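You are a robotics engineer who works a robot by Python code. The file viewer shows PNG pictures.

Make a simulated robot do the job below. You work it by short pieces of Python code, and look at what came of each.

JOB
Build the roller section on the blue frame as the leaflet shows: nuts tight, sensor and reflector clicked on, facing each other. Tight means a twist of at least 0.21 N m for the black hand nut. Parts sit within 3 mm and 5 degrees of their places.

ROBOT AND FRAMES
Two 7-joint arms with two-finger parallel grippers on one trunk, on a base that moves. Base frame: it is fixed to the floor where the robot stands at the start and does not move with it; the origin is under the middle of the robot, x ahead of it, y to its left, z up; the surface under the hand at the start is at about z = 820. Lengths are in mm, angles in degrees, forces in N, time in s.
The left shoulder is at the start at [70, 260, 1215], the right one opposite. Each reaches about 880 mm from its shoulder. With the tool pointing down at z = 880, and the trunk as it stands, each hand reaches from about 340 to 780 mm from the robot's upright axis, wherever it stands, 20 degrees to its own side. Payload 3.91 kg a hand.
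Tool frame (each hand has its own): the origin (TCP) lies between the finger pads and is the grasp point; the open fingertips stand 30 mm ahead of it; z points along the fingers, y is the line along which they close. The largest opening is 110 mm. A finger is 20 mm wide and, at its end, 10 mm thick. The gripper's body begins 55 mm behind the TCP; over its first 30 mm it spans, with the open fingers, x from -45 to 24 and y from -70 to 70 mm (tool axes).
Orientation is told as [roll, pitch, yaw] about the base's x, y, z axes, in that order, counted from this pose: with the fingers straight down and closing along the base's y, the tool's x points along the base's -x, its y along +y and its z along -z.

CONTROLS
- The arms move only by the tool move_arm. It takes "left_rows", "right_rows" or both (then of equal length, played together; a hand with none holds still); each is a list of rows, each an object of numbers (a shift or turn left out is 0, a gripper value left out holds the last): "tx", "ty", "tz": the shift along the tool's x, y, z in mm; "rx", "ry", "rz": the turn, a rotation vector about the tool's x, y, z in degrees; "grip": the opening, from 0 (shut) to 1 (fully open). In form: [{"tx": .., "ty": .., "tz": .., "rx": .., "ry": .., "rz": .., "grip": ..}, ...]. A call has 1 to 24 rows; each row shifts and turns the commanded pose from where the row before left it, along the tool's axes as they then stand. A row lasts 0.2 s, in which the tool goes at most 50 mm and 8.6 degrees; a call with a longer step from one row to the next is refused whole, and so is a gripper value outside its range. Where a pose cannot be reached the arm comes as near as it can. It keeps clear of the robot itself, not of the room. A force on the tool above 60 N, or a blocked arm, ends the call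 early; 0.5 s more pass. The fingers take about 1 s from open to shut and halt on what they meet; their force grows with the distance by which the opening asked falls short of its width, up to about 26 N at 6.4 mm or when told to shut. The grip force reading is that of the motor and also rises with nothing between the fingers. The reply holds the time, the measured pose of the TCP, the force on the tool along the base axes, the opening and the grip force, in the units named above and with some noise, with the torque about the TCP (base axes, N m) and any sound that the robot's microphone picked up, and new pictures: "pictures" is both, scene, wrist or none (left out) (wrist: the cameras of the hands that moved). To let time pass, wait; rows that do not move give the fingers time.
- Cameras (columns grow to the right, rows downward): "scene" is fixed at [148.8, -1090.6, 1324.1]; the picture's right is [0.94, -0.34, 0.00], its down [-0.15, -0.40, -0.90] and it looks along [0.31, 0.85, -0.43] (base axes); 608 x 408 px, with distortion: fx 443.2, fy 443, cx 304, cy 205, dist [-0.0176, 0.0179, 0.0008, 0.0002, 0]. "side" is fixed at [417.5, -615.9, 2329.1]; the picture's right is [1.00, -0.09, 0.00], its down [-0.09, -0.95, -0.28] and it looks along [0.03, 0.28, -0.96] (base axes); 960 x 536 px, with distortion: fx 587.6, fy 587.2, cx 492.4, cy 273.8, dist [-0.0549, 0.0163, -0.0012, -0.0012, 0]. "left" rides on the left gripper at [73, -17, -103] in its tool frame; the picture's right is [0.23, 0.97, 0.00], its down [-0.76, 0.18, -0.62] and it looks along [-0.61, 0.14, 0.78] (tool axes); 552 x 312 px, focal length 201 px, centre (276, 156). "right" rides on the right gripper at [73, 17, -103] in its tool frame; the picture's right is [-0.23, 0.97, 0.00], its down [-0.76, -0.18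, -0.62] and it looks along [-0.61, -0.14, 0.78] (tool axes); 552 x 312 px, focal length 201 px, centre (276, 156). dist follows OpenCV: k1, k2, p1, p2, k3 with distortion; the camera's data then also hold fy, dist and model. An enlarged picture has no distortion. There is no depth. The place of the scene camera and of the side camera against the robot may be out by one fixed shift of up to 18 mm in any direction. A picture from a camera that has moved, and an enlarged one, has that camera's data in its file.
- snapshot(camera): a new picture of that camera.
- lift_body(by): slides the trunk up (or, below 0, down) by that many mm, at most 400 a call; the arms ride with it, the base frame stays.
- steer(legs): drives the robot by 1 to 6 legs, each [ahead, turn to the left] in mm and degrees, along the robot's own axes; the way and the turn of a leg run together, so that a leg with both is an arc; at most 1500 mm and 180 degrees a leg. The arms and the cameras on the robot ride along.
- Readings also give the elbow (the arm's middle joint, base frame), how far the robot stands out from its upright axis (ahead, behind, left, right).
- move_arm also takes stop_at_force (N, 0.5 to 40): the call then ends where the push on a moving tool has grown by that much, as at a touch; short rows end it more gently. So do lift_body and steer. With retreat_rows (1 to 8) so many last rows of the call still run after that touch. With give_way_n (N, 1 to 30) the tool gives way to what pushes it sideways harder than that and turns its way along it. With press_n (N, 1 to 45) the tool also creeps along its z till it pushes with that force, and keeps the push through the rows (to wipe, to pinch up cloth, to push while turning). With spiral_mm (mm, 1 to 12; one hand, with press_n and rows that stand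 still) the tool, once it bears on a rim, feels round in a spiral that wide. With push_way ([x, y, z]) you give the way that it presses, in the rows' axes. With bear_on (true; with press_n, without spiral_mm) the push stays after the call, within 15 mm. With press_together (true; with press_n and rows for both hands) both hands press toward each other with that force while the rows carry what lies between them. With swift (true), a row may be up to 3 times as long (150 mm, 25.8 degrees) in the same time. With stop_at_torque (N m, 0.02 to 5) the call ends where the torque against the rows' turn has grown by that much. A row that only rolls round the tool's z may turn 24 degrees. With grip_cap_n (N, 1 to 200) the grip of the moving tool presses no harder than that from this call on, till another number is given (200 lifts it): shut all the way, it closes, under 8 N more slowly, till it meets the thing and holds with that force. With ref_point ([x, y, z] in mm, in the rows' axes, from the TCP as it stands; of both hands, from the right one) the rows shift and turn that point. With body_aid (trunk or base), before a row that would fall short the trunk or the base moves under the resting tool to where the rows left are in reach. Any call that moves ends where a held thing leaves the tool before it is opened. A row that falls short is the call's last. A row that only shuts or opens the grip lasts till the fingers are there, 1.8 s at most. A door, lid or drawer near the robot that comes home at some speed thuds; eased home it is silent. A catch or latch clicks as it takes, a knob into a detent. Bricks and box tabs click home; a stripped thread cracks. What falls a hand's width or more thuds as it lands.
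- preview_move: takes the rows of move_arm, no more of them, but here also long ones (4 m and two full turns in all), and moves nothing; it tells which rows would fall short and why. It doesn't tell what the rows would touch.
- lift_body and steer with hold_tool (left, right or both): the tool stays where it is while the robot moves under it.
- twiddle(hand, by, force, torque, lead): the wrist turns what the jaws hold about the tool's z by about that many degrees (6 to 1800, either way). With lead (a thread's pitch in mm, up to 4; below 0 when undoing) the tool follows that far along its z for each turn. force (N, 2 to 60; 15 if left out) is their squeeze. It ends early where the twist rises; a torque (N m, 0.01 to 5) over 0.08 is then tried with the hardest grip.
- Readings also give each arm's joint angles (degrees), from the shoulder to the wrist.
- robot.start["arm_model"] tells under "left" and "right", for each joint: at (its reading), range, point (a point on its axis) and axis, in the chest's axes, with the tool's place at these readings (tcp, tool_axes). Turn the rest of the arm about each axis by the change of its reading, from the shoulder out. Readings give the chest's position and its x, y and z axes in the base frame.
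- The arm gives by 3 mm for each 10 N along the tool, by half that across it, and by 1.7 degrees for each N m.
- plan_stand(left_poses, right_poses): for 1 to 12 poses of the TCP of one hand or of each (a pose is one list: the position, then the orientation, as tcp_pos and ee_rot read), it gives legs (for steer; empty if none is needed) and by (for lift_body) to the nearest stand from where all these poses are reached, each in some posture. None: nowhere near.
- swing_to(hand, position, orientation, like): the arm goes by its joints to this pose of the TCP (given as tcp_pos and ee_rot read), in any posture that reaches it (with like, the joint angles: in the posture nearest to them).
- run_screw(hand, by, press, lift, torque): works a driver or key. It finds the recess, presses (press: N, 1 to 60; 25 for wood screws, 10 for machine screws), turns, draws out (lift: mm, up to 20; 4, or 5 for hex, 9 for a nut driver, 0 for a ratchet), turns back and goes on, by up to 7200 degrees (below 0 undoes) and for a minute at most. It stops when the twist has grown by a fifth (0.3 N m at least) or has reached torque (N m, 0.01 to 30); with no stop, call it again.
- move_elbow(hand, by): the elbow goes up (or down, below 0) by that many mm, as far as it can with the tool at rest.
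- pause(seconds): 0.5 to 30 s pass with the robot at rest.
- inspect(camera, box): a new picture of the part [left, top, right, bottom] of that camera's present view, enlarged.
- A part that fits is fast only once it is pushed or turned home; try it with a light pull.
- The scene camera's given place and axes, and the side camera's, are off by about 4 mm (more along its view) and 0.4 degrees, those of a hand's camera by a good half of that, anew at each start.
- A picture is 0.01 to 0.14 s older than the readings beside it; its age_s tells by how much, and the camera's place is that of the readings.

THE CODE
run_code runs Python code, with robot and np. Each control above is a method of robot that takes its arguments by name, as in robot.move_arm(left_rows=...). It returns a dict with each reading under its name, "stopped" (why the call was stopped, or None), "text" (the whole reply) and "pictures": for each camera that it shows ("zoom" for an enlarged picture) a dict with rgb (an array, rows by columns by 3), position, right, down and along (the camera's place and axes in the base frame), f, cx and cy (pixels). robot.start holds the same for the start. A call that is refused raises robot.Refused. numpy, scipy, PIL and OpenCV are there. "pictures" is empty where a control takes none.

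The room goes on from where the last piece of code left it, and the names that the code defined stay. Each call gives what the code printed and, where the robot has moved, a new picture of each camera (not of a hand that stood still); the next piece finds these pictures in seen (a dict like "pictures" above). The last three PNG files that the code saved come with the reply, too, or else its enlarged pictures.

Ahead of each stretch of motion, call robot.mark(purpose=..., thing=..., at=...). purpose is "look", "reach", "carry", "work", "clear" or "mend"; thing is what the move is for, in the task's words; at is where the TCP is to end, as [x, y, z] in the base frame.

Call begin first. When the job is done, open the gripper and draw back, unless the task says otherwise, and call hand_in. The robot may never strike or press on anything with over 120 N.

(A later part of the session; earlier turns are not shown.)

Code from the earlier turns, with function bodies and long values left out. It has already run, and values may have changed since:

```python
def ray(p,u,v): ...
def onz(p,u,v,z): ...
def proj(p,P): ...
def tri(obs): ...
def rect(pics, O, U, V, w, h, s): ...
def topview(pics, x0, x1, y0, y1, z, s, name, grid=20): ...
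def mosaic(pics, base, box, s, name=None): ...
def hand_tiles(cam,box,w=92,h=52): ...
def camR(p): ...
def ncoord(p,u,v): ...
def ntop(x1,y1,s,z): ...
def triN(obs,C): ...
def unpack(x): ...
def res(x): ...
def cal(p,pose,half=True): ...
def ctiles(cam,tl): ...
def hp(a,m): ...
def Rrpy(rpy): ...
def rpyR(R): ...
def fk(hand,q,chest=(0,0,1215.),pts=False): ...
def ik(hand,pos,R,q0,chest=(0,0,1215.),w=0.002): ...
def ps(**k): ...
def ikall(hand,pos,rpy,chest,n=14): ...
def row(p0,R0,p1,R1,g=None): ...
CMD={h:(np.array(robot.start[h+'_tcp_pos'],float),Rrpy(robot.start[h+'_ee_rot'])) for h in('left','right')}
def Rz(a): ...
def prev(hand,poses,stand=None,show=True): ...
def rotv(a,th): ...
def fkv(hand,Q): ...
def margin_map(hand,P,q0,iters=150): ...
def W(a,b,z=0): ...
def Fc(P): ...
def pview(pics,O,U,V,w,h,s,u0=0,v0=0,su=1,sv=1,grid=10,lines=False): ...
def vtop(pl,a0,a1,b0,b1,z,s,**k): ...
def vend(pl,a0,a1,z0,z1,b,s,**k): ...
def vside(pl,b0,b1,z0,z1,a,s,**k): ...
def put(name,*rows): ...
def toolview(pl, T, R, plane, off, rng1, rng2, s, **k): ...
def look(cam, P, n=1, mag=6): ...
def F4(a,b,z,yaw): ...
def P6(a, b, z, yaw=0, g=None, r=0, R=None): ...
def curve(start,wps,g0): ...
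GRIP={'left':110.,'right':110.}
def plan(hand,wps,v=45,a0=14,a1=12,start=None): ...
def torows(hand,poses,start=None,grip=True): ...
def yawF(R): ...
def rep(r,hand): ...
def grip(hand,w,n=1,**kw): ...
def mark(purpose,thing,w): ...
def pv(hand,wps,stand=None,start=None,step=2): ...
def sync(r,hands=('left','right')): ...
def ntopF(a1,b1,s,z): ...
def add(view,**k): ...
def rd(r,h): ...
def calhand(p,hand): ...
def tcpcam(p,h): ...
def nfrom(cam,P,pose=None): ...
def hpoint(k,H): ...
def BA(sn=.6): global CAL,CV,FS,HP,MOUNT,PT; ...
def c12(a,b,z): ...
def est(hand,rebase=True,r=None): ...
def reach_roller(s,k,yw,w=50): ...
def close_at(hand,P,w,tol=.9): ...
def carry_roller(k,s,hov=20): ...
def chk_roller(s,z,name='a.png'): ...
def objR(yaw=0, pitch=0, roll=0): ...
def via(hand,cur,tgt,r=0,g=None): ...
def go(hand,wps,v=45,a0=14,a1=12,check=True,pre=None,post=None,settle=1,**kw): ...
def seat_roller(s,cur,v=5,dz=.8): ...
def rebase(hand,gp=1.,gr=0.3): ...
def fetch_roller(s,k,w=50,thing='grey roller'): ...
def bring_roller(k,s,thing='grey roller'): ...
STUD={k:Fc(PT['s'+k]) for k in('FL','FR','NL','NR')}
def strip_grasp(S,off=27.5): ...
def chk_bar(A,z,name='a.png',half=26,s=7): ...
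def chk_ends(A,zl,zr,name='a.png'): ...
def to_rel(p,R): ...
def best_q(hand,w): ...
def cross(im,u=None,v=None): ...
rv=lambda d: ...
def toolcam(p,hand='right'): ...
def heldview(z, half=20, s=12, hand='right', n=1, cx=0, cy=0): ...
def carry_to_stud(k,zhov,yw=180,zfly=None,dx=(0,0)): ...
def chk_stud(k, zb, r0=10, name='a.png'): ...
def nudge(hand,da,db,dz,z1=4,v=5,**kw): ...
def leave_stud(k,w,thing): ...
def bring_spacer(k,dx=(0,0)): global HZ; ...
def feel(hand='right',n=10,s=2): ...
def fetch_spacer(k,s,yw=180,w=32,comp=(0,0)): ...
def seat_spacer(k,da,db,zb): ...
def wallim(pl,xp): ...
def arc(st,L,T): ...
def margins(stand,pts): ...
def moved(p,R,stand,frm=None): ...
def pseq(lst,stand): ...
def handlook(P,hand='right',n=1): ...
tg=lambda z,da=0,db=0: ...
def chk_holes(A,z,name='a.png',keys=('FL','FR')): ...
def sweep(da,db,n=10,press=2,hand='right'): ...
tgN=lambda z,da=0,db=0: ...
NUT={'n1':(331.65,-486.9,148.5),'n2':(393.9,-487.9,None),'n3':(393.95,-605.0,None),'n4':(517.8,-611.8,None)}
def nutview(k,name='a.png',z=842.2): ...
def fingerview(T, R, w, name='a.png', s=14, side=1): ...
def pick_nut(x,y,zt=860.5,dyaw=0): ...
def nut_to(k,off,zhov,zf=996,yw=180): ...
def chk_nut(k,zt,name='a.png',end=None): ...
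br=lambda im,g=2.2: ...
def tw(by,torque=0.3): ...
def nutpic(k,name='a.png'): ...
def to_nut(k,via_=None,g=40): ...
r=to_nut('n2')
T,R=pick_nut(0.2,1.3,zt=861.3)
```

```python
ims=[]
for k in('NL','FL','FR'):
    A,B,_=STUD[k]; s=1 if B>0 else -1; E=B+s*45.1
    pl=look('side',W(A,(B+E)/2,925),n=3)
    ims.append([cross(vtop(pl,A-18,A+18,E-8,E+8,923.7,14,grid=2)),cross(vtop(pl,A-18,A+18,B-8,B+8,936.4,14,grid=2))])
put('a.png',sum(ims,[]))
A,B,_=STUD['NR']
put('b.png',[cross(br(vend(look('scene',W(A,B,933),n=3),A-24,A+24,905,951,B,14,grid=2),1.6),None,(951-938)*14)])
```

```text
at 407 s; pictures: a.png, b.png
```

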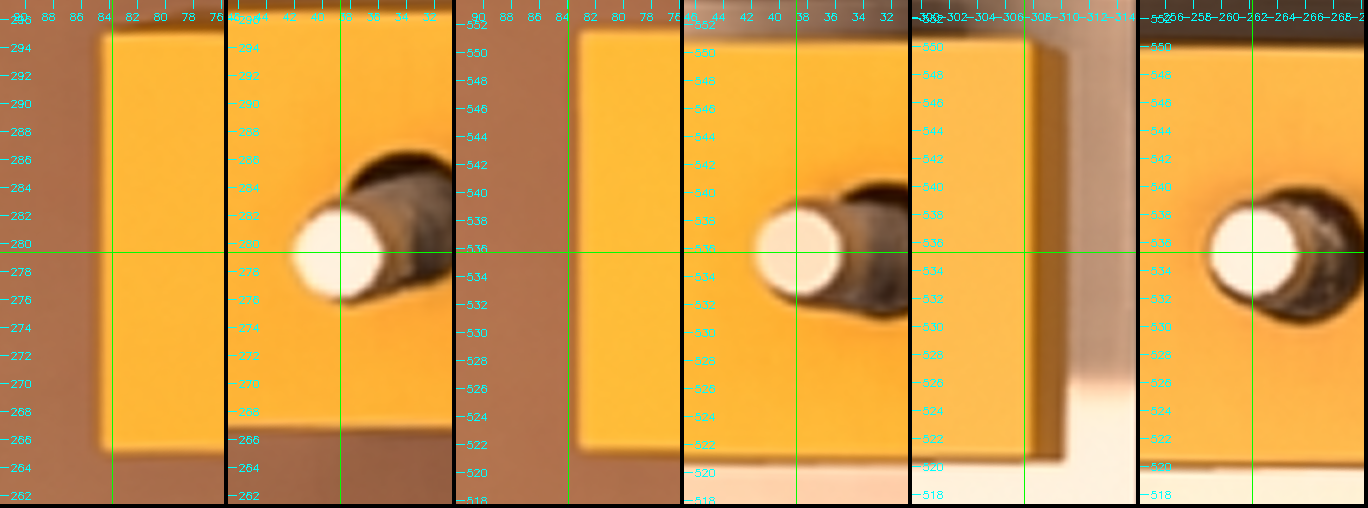

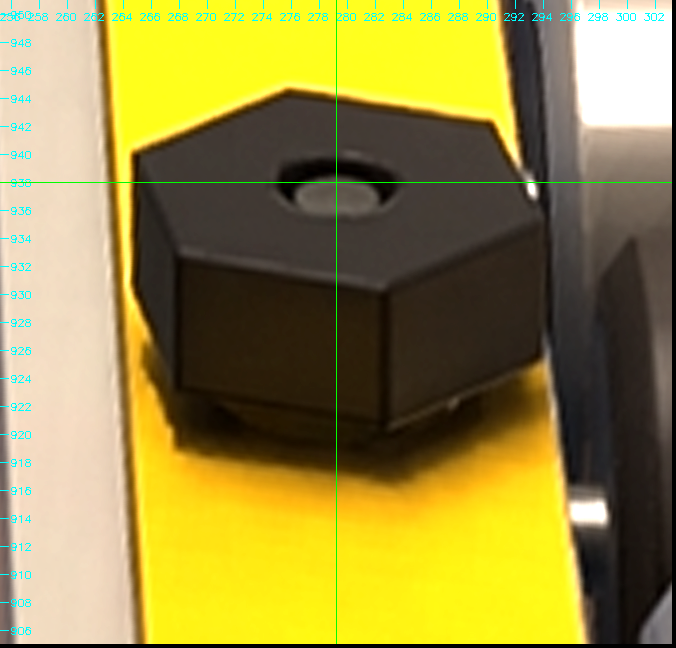

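```python
END={'NL':45.55,'FL':44.5,'FR':-45.5}
def chk_nut(k,zt,name='a.png'):
    A,B,_=STUD[k]; E=B+END[k]
    tl=handlook([W(A,B,zt),W(A+8,B,zt),W(A-8,B,zt)]); te=handlook([W(A+5,E,923.7)],n=2)
    put(name,[cross(br(vtop(tl,A-18,A+18,B-18,B+18,zt,16,grid=2),1.8)),cross(vtop(te,A-18,A+18,E-10,E+10,923.7,16,grid=2)),cross(br(vend(look('scene',W(A,B,zt-10),n=3),A-22,A+22,zt-32,zt+6,B,16,grid=2),1.8),None,6*16)])
CMD['right']=(T,CMD['right'][1]); NT=T[2]-842.2
r=nut_to('NL',(-0.55,0),941.5+14+NT,zf=998)
T,R=est('right',False); chk_nut('NL',T[2]-NT)
```

```text
right t 410.8 at [279.63  38.37 975.7 ] rot [ -0.2    0.1  179.97] err [-0.3  -0.31  0.64] F [0.2, 0.1, -0.8] M [0.01, -0.01, 0.02] w 28.8 26.3 q [80.6, -1.4, -116.4, 101.5, -66.0, -14.4, 29.8] chest z 1414.2
   ["right joints allow a turn about the tool's z of: [140.0, -210.0]"]
  est [279.47  38.34 975.21] [ -0.13   0.09 179.98] cam-read [-0.31 -0.06 -0.97] est-cmd [-0.45 -0.34  0.15] [-0.13  0.09 -0.02]
at 411 s; pictures: scene, right, side, a.png
```

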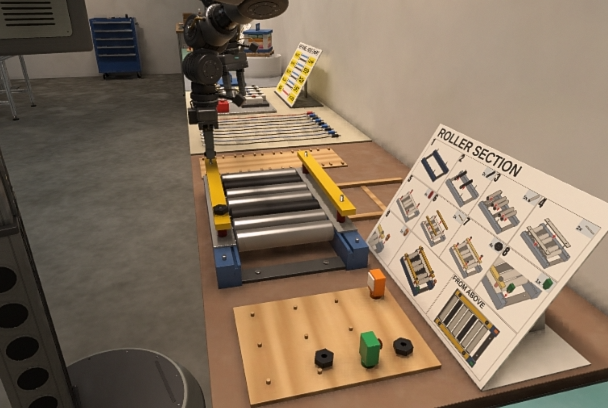

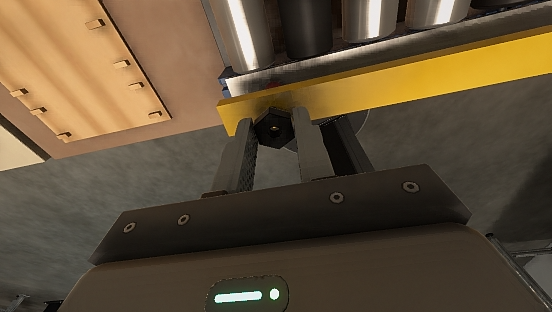

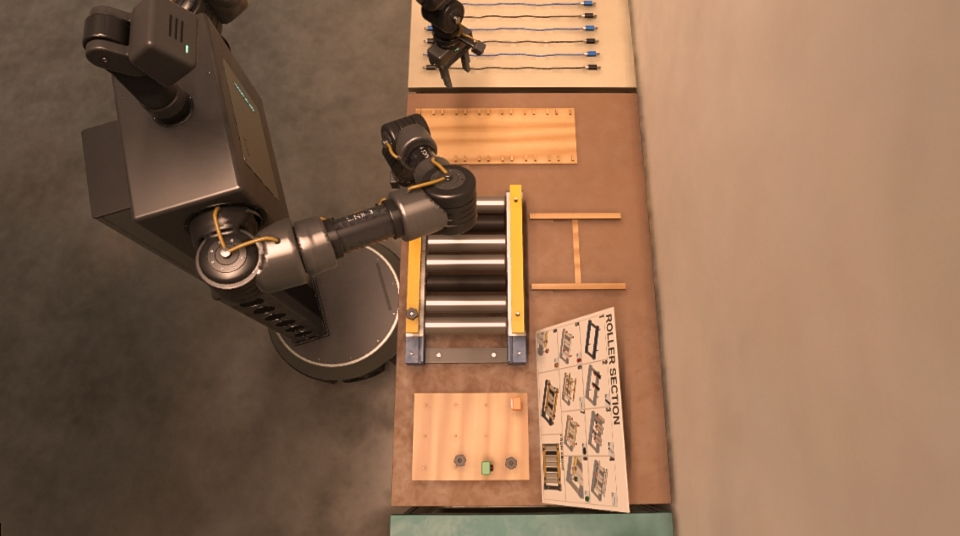

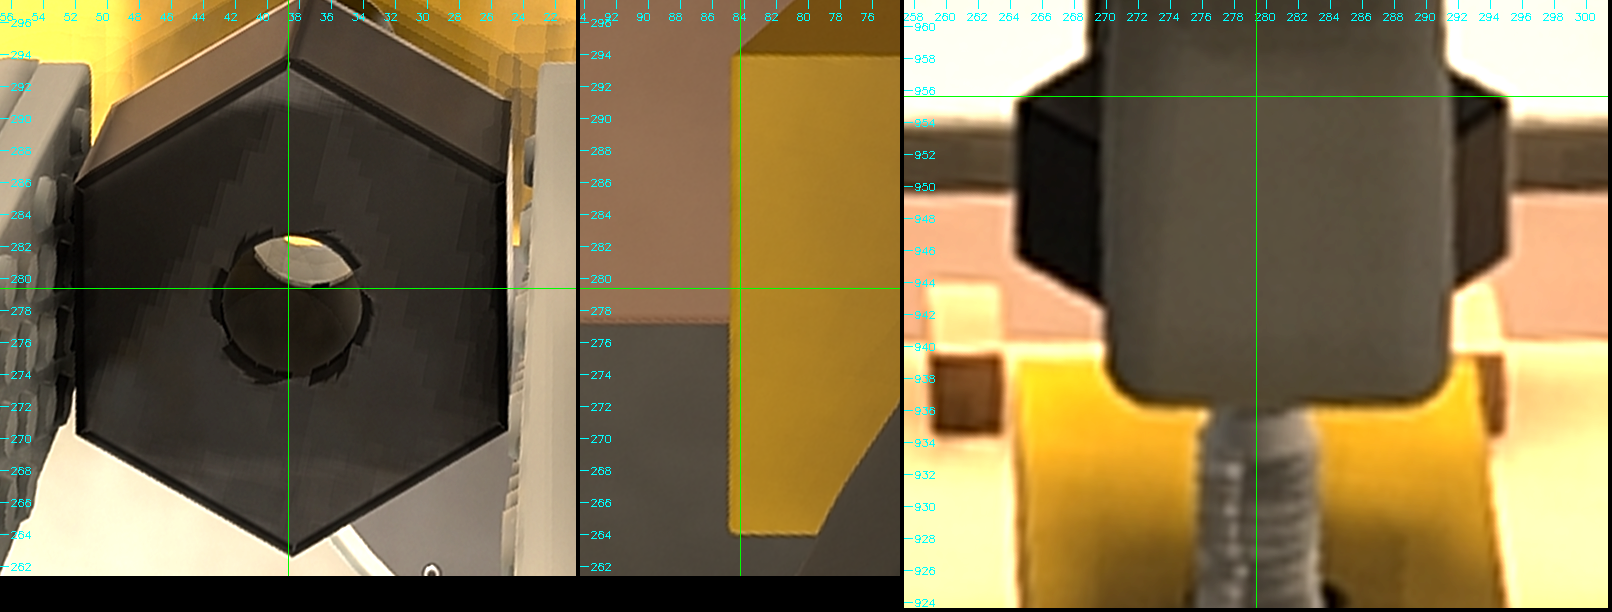

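```python
CMD['right']=(T,CMD['right'][1])
r=nudge('right',-0.2,0.8,-16.5,z1=3,v=2.5,stop_at_force=4)
T,R=est('right',False); chk_nut('NL',T[2]-NT); put('b.png',br(heldview(NT,20,14,n=2)))
```

```text
right t 412.7 at [280.36  38.03 961.6 ] rot [ -0.1    0.1  179.87] err [ 1.09 -1.11  2.89] F [0.1, 0.2, 0.8] M [-0.08, -0.02, -0.07] w 28.0 25.9 q [79.1, -1.7, -117.1, 99.5, -65.2, -15.1, 28.4] chest z 1413.2
STOPPED stopped in row 7 (right hand): the force on the tool changed by as much as was asked; the commanded pose now lies on the row's line, as far along as the tool got
   ["right joints allow a turn about the tool's z of: [150.0, -210.0]", "stopped in row 7 (right hand): the force on the tool changed by as much as was asked; the commanded pose now lies on the row's line, as far along as the tool got"]
  est [279.88  38.95 961.74] [ -0.08   0.1  179.87] cam-read [-0.96  1.83  0.28] est-cmd [-0.48  0.92  0.14] [ 0.02  0.   -0.  ]
at 413 s; pictures: scene, right, side, a.png, b.png
```

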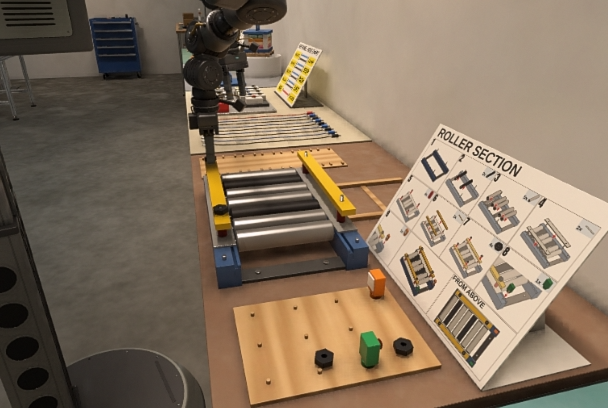

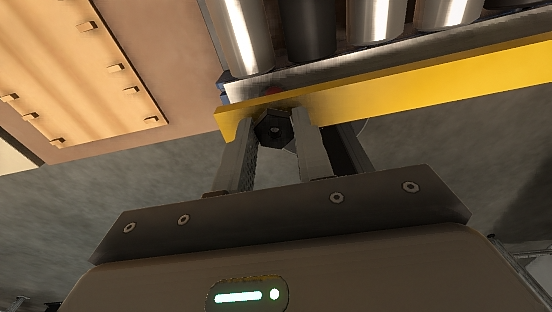

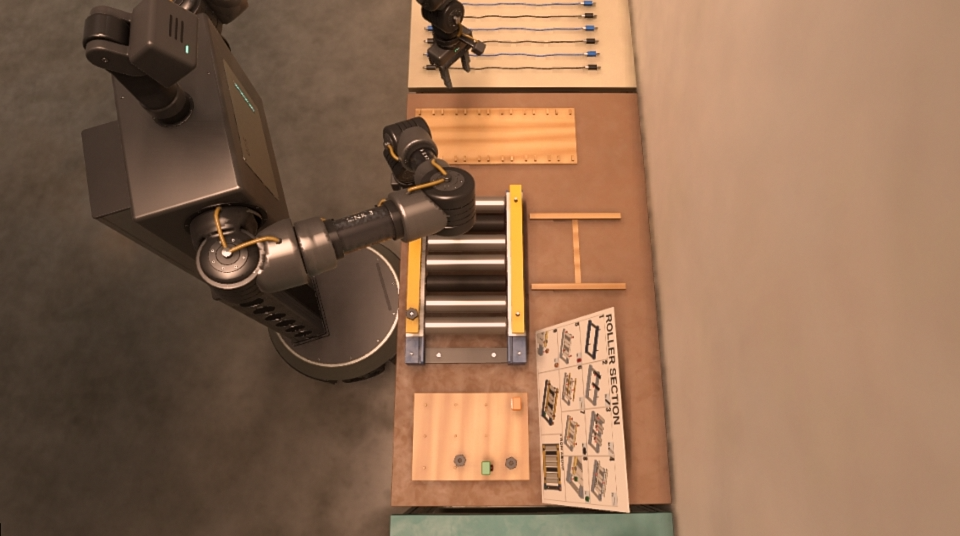

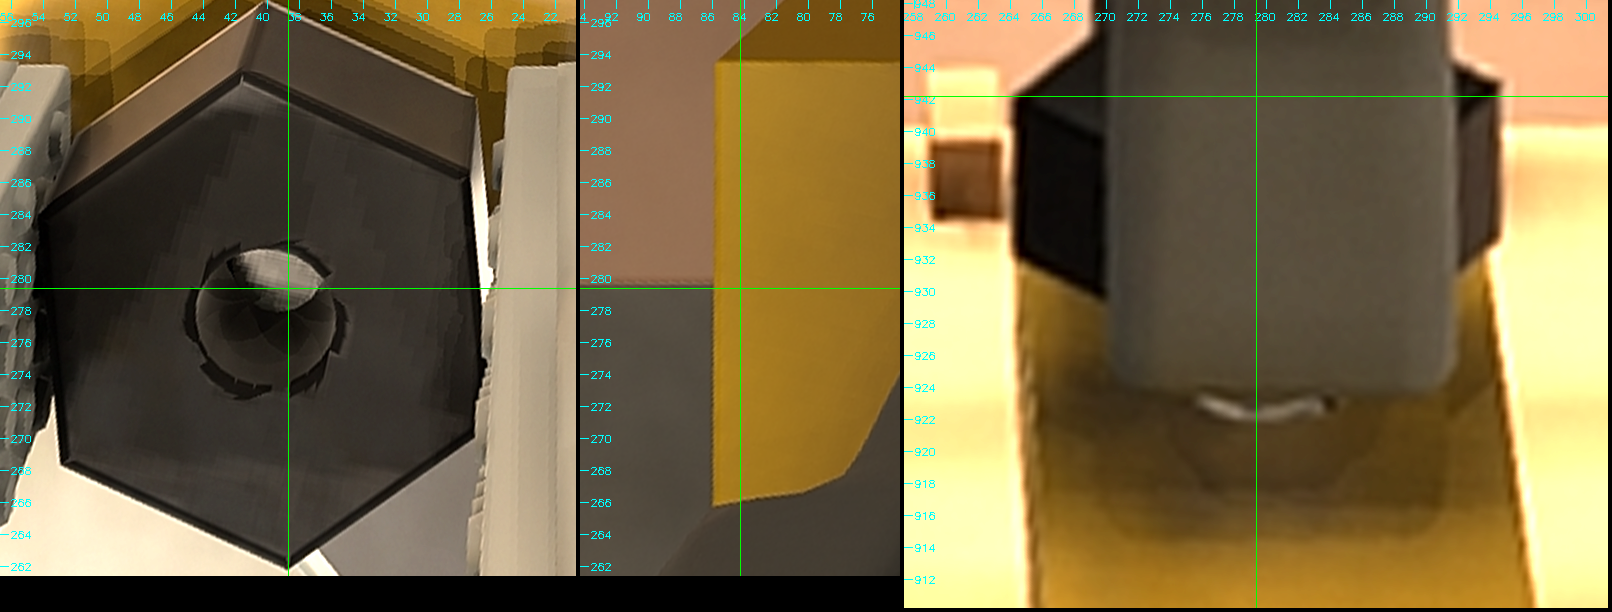

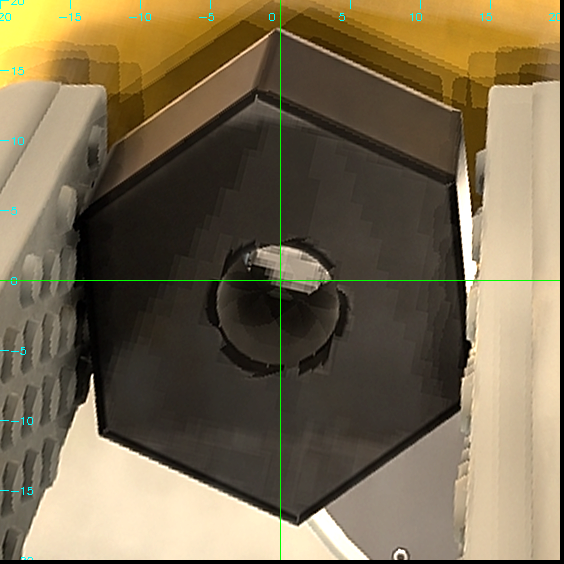

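```python
mark('work','black hand nut',P6(279.7,38.7,956.8))
r=tw(1800); nutpic('NL')
```

```text
right t 471.8 at [278.83  39.5  958.9 ] rot [ 0.2   0.1  49.37] err [-1.53  1.47 -2.7 ] F [-0.4, 0.3, -0.5] M [0.01, 0.01, -0.01] w 44.0 0.1 q [65.9, 2.6, -97.7, 96.2, -83.7, -24.8, 152.1] chest z 1412.7
   ['left_mean force: [-0.14, -0.1, -0.06]', 'right_mean force: [-0.48, 0.0, 0.13]', 'fingers rolled: 1030.0', 'strokes: 7']
[364.2, -202.7, 1256.0]
  est [278.55  39.1  958.52] [ 0.17  0.14 49.35] cam-read [-0.56 -0.81 -0.77] est-cmd [-0.28 -0.41 -0.38] [-0.03  0.04 -0.02]
at 472 s; pictures: scene, right, side, a.png
```

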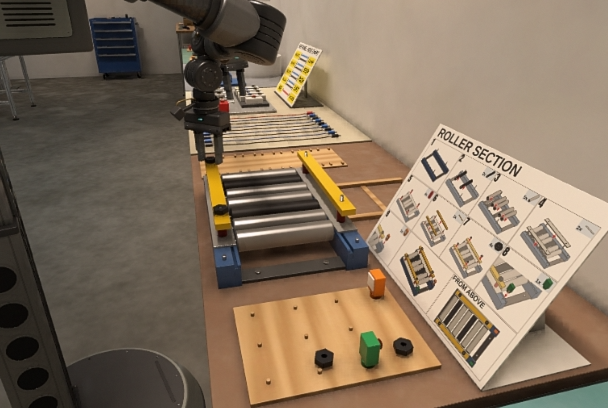

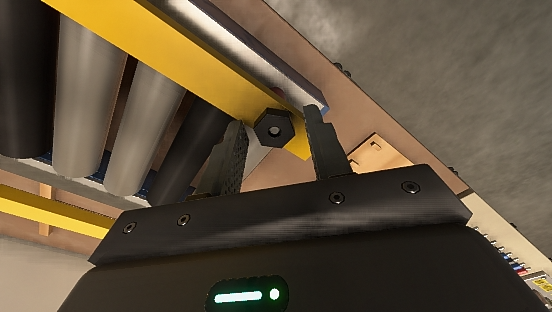

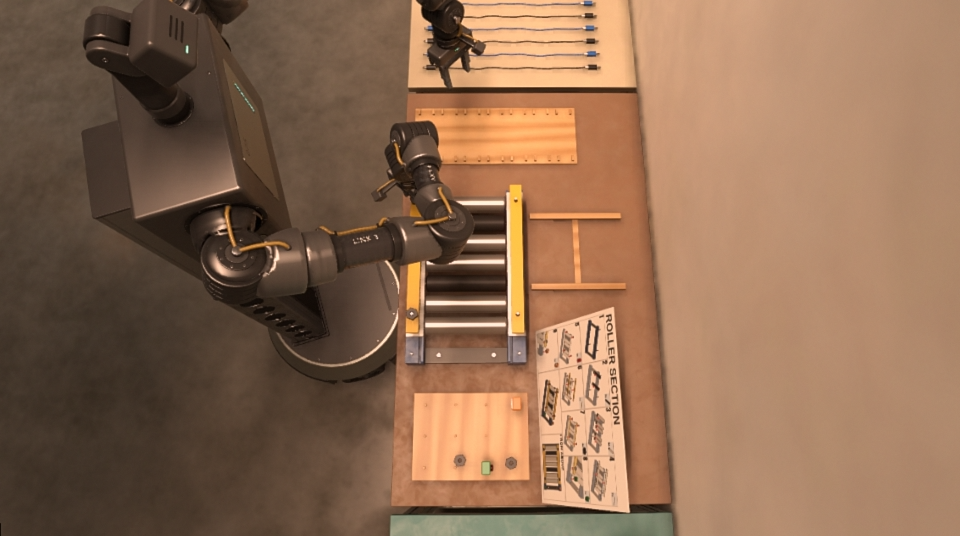

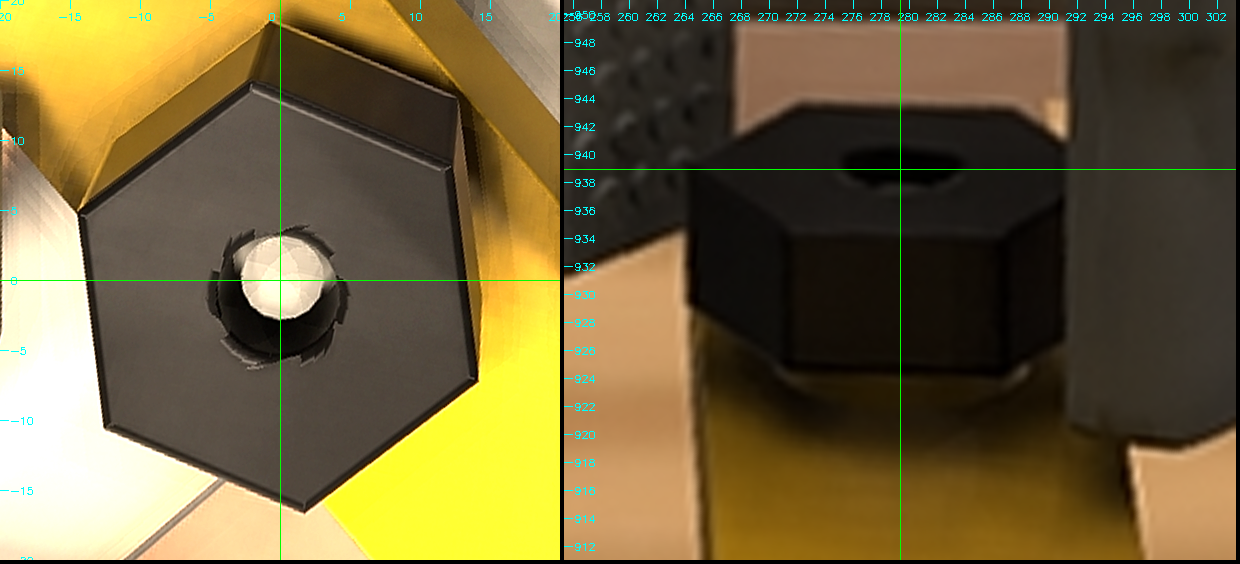

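```python
print([l for l in r['text'].split('\n')[-4:]])
r=tw(720); nutpic('NL')
```

```text
['chest position: [-96.2, -53.3, 1412.7]', 'chest axes: [[0.9754, 0.2206, -0.0002], [-0.2206, 0.9754, -0.0001], [0.0002, 0.0002, 1.0]]', 'fingers rolled: 1030.0', 'strokes: 7']
right t 515.8 at [280.55  38.15 958.  ] rot [  -0.2    -0.7  -171.73] err [ 1.72 -1.36 -0.9 ] F [-0.9, 0.3, 0.1] M [-0.03, -0.01, 0.0] w 43.9 0.2 q [71.4, 1.6, -106.1, 97.1, -75.3, -20.0, 14.8] chest z 1412.7
STOPPED the twist at the wrist rose to the torque asked for
   ['left_mean force: [-0.08, 0.0, -0.3]', 'right_mean force: [-0.15, -0.21, 0.18]', 'fingers rolled: 457.0', 'strokes: 5']
[374.3, -192.7, 1286.0]
  est [279.73  38.82 957.95] [  -0.31   -0.69 -171.74] cam-read [-1.64  1.34 -0.09] est-cmd [-0.82  0.67 -0.05] [-0.11  0.01 -0.01]
at 516 s; pictures: scene, right, side, a.png
```

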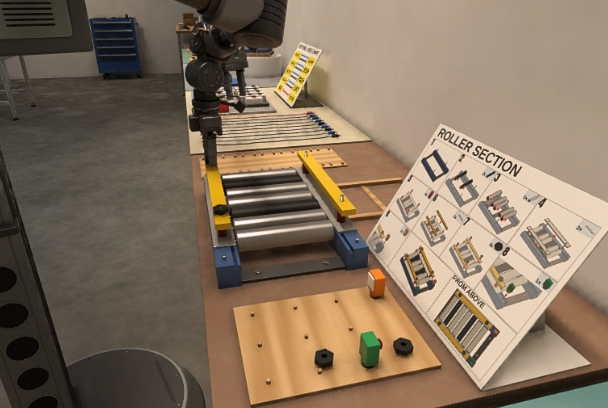

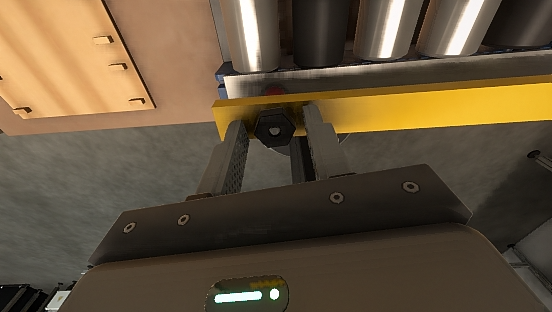

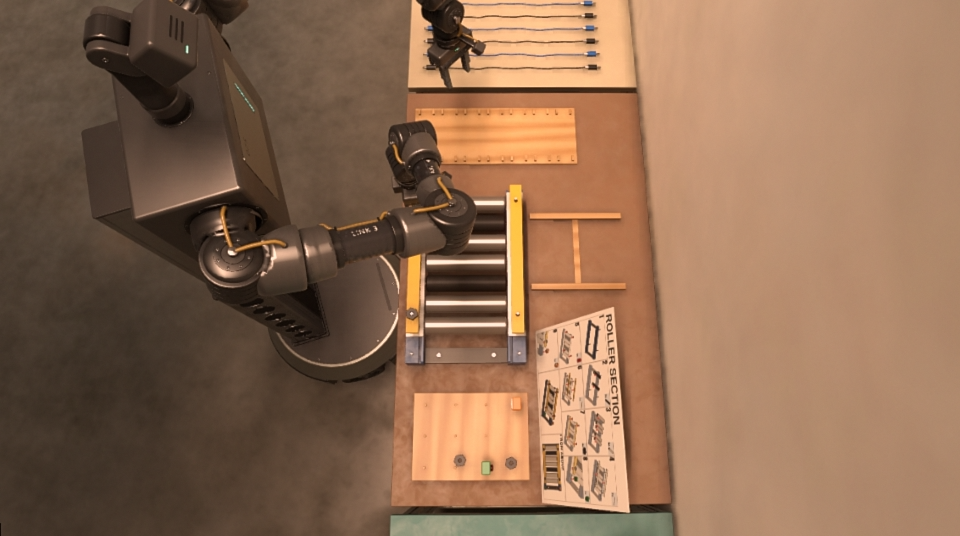

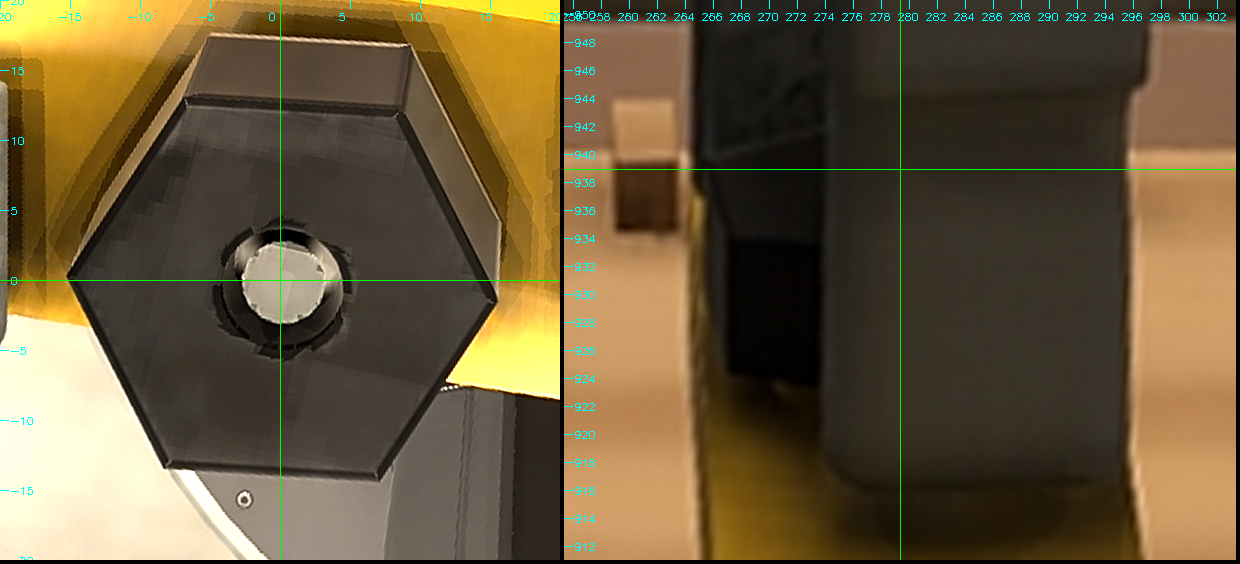

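```python
r=to_nut('n3'); T,R=nutview('n3')
A,B,_=STUD['NL']
put('b.png',[cross(br(vend(look('scene',W(A,B,933),n=3),A-24,A+24,905,951,B,14,grid=2),1.6),None,(951-937.7)*14)])
```

```text
est [279.73  38.82 957.95] [  -0.31   -0.69 -171.74] cam-read [-1.64  1.34 -0.09] est-cmd [-0.82  0.67 -0.05] [-0.11  0.01 -0.01]
right t 520.3 at [ 396.23 -605.35  879.2 ] rot [   0.     -0.1  -112.83] err [ 2.28 -0.35 -2.8 ] F [0.5, -1.1, 0.6] M [0.01, 0.0, -0.04] w 39.7 0.1 q [65.2, 75.6, -123.9, 76.2, -31.9, 5.7, -133.6] chest z 1405.5
   ["right joints allow a turn about the tool's z of: [320.0, -40.0]"]
  est [ 395.96 -604.96  879.61] [  -0.05   -0.08 -112.82] cam-read [-0.54  0.77  0.81] est-cmd [ 2.01  0.04 -2.39] [-0.05 -0.08 -0.02]
at 520 s; pictures: scene, right, side, a.png, b.png
```

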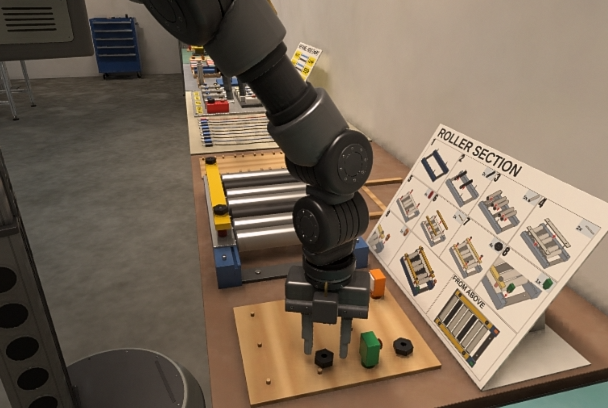

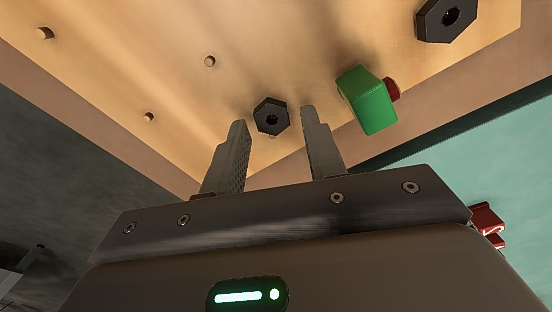

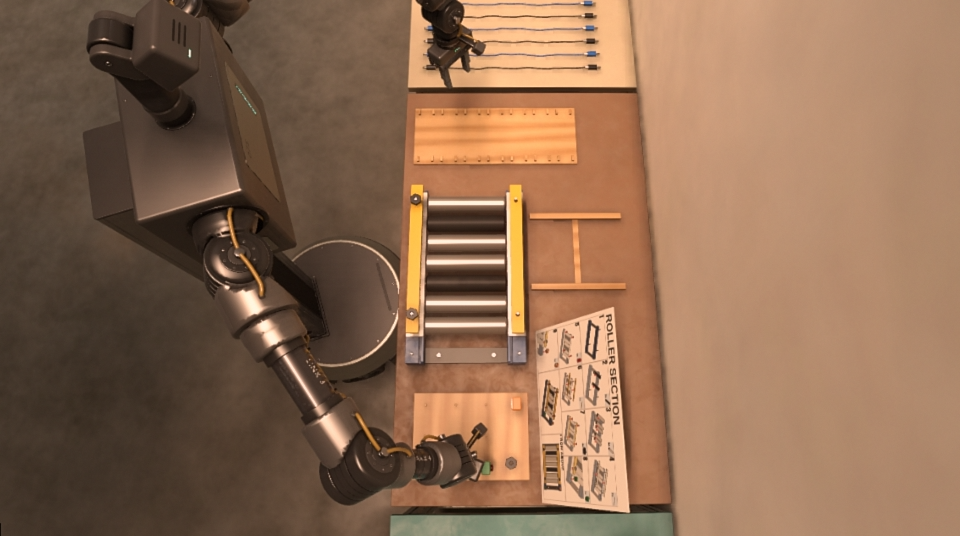

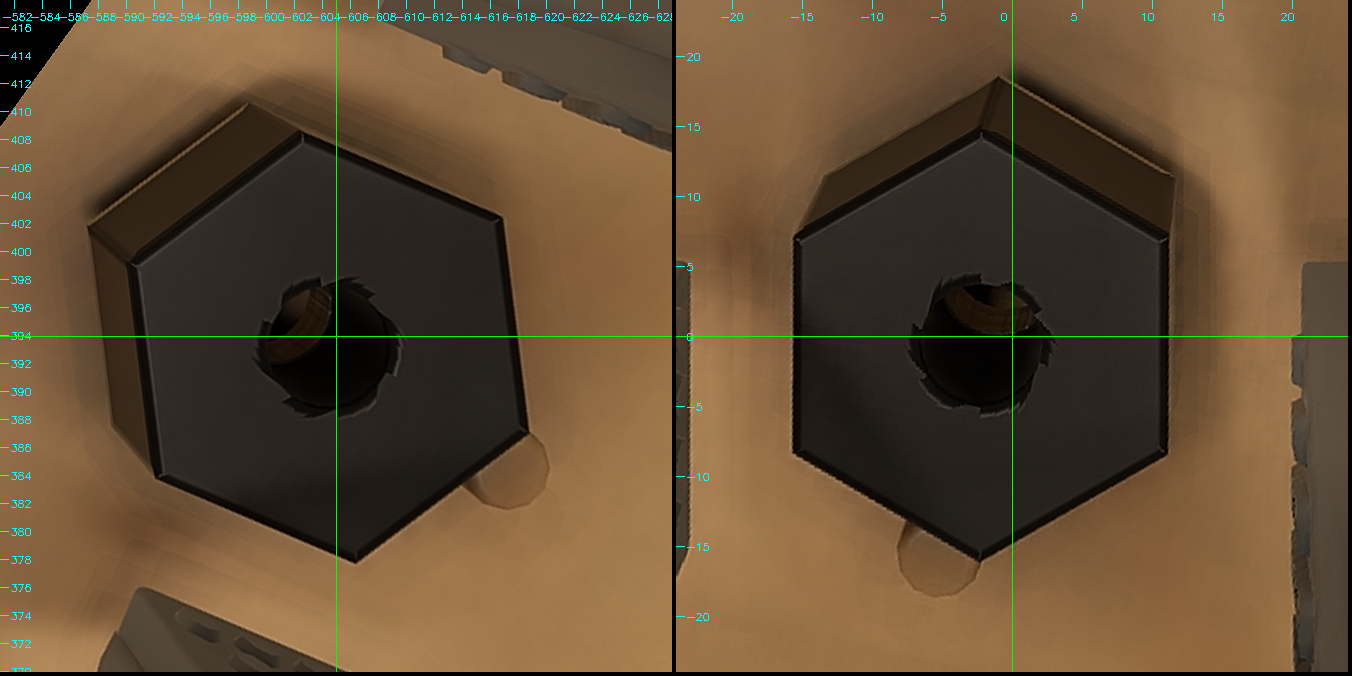

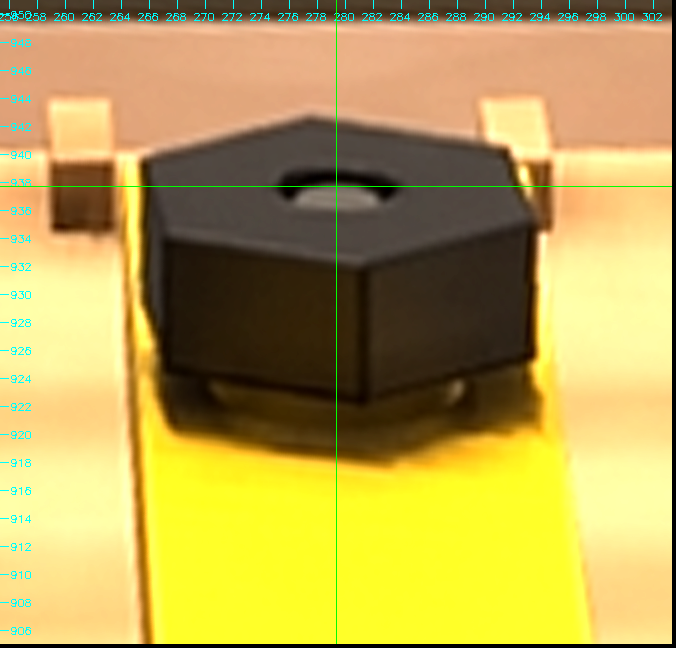

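```python
T,R=pick_nut(0.1,-1.7,zt=861.3)
```

```text
est [ 395.96 -604.96  879.61] [  -0.05   -0.08 -112.82] cam-read [-0.54  0.77  0.81] est-cmd [ 2.01  0.04 -2.39] [-0.05 -0.08 -0.02]
right t 521.9 at [ 394.93 -604.26  863.  ] rot [  -0.1    -0.1  -112.83] err [ 0.5  -0.04  1.7 ] F [-0.3, -0.4, -0.1] M [0.02, 0.02, 0.02] w 28.8 26.3 q [61.9, 73.3, -124.0, 73.6, -28.9, 6.6, -132.6] chest z 1405.5
   ['left_mean force: [-0.21, -0.14, 0.02]', 'right_mean force: [0.21, 0.05, -0.05]', "right joints allow a turn about the tool's z of: [320.0, -40.0]"]
  est [ 394.62 -604.23  862.67] [  -0.09   -0.09 -112.84] cam-read [-0.62  0.06 -0.67] est-cmd [ 0.19 -0.02  1.37] [-0.09 -0.09 -0.04]
at 522 s; pictures: scene, right, side, a.png
```

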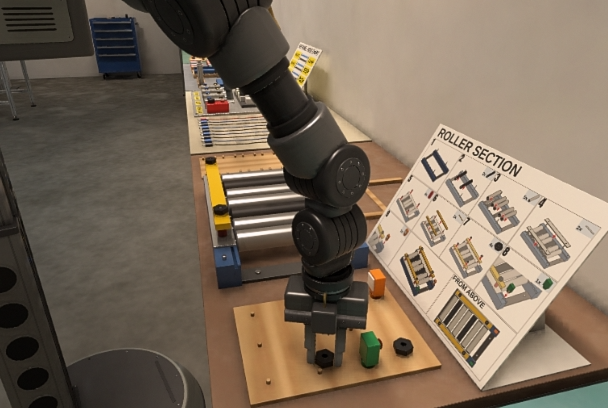

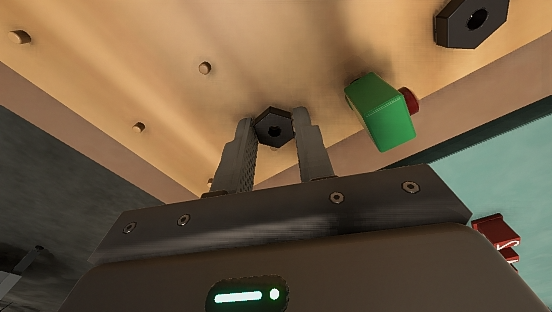

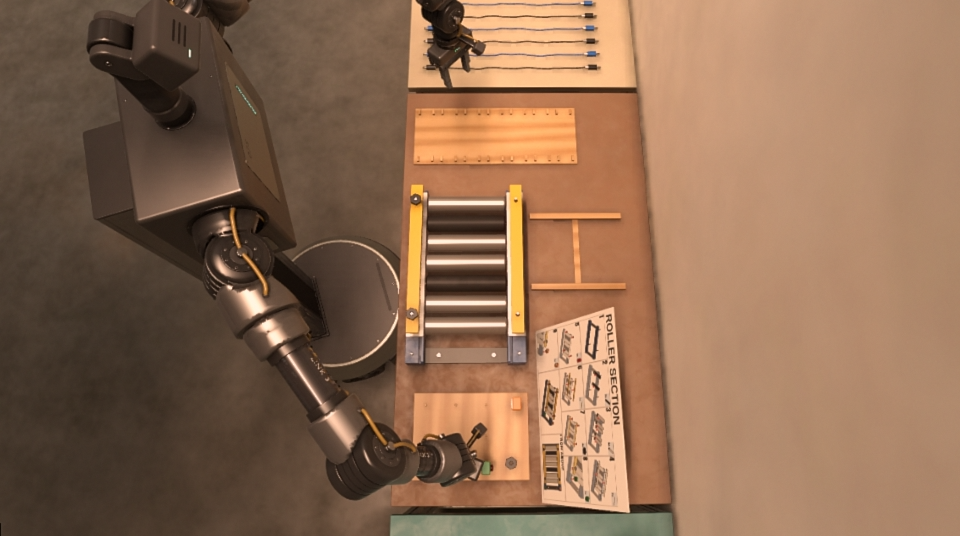

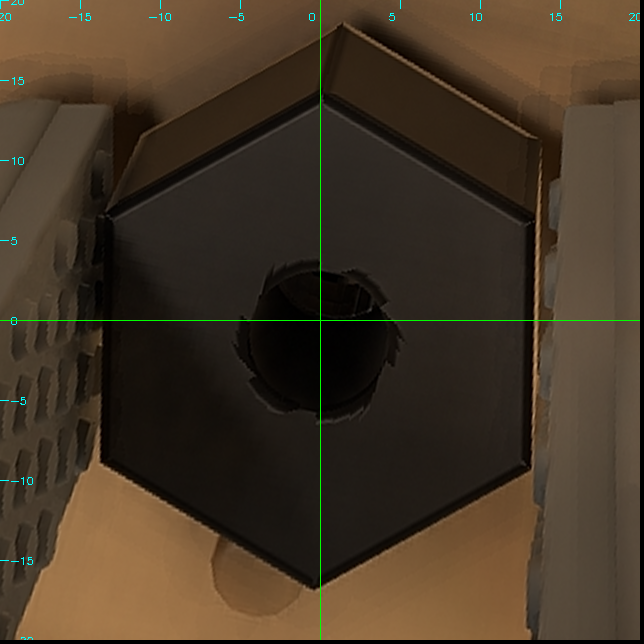

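```python
CMD['right']=(T,CMD['right'][1]); NT=T[2]-842.2
r=nut_to('FL',(-0.45,0),941.5+14+NT,zf=999)
T,R=est('right',False); chk_nut('FL',T[2]-NT)
```

```text
right t 526.5 at [533.16  37.43 977.2 ] rot [  -0.3    -0.   -179.73] err [-2.99 -1.37  1.23] F [0.0, -0.4, 0.0] M [-0.02, 0.02, -0.03] w 28.8 25.8 q [78.0, -1.8, -105.9, 39.5, -70.5, 4.2, -29.0] chest z 1404.7
   ["right joints allow a turn about the tool's z of: [230.0, -170.0]"]
  est [533.19  37.42 976.85] [  -0.34    0.   -179.68] cam-read [ 0.07 -0.01 -0.69] est-cmd [-2.96 -1.38  0.89] [  -0.34    0.   -359.68]
at 527 s; pictures: scene, right, side, a.png
```

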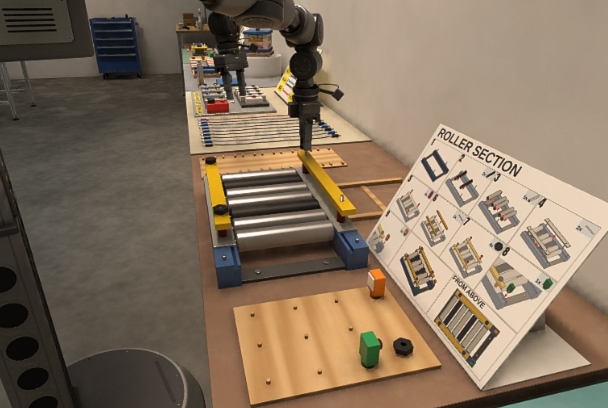

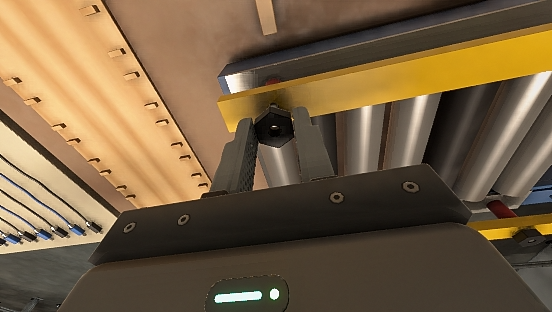

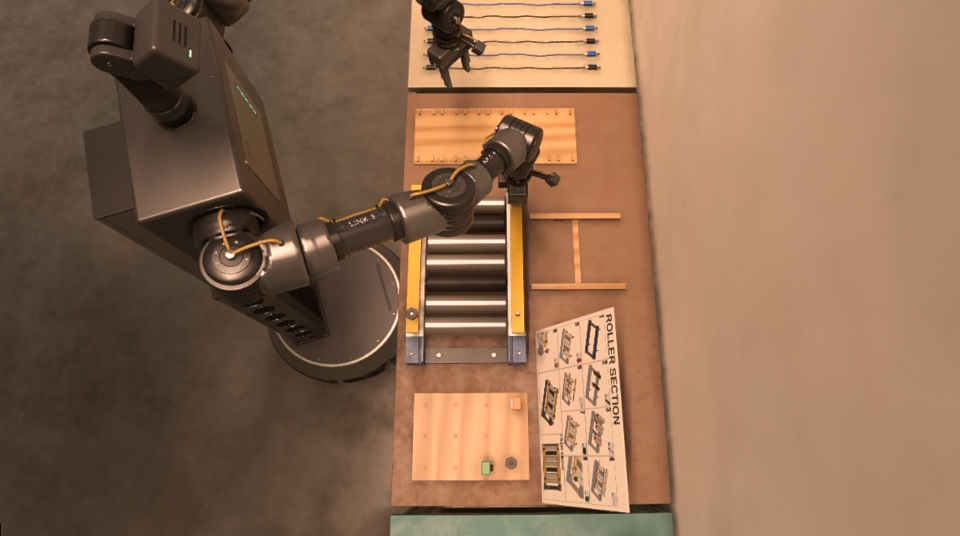

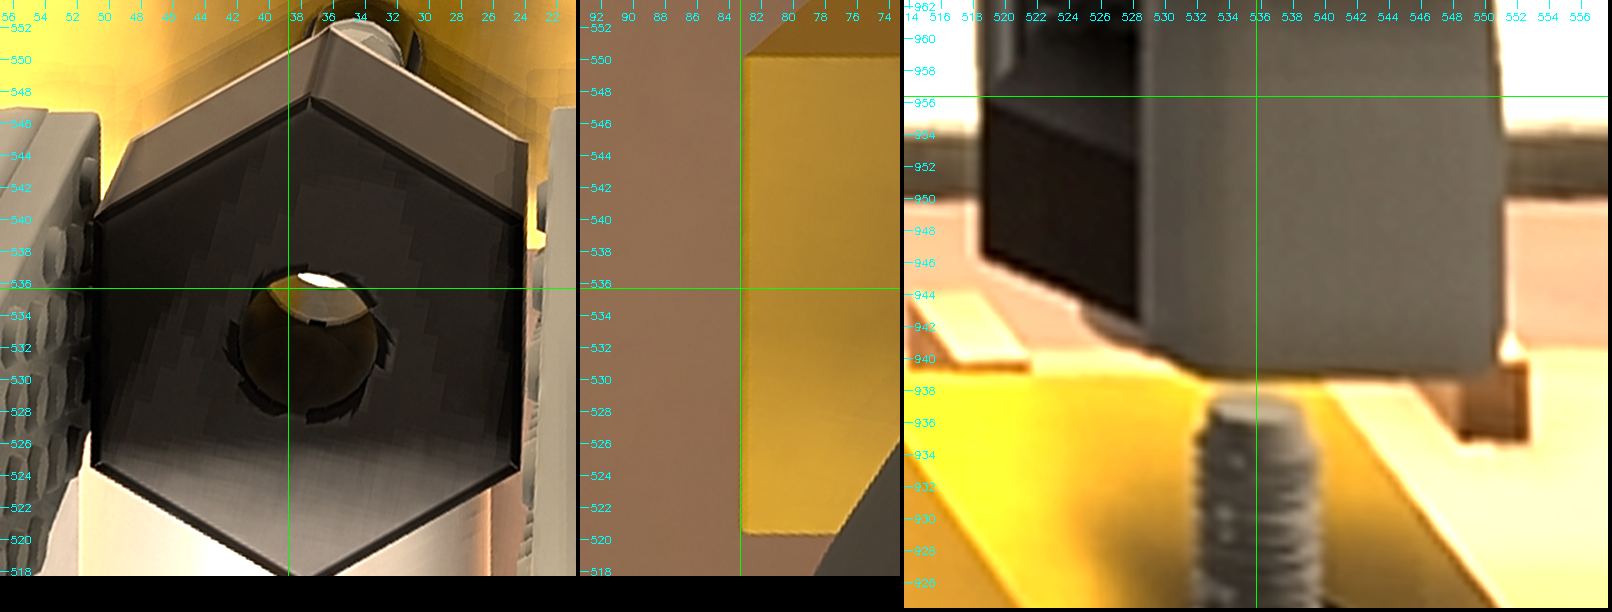

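```python
CMD['right']=(T,CMD['right'][1])
r=nudge('right',1.9,0.9,-17.5,z1=2.5,v=2.5,stop_at_force=4)
T,R=est('right',False); chk_nut('FL',T[2]-NT); put('b.png',br(heldview(NT,20,14,n=2)))
```

```text
right t 528.7 at [536.05  37.68 963.5 ] rot [  -0.1    -0.1  -179.73] err [ 0.96 -0.64  4.15] F [-1.3, -2.8, 0.6] M [-0.03, 0.02, 0.02] w 27.8 26.3 q [76.6, -4.8, -108.5, 32.5, -69.2, 7.0, -31.8] chest z 1404.4
STOPPED stopped in row 8 (right hand): the force on the tool changed by as much as was asked; the commanded pose now lies on the row's line, as far along as the tool got
   ["right joints allow a turn about the tool's z of: [360.0, -170.0]", "stopped in row 8 (right hand): the force on the tool changed by as much as was asked; the commanded pose now lies on the row's line, as far along as the tool got"]
  est [536.81  38.47 962.73] [  -0.2    -0.   -179.73] cam-read [ 1.53  1.58 -1.54] est-cmd [ 0.76  0.79 -0.77] [-0.1  0.1 -0. ]
at 529 s; pictures: scene, right, side, a.png, b.png
```

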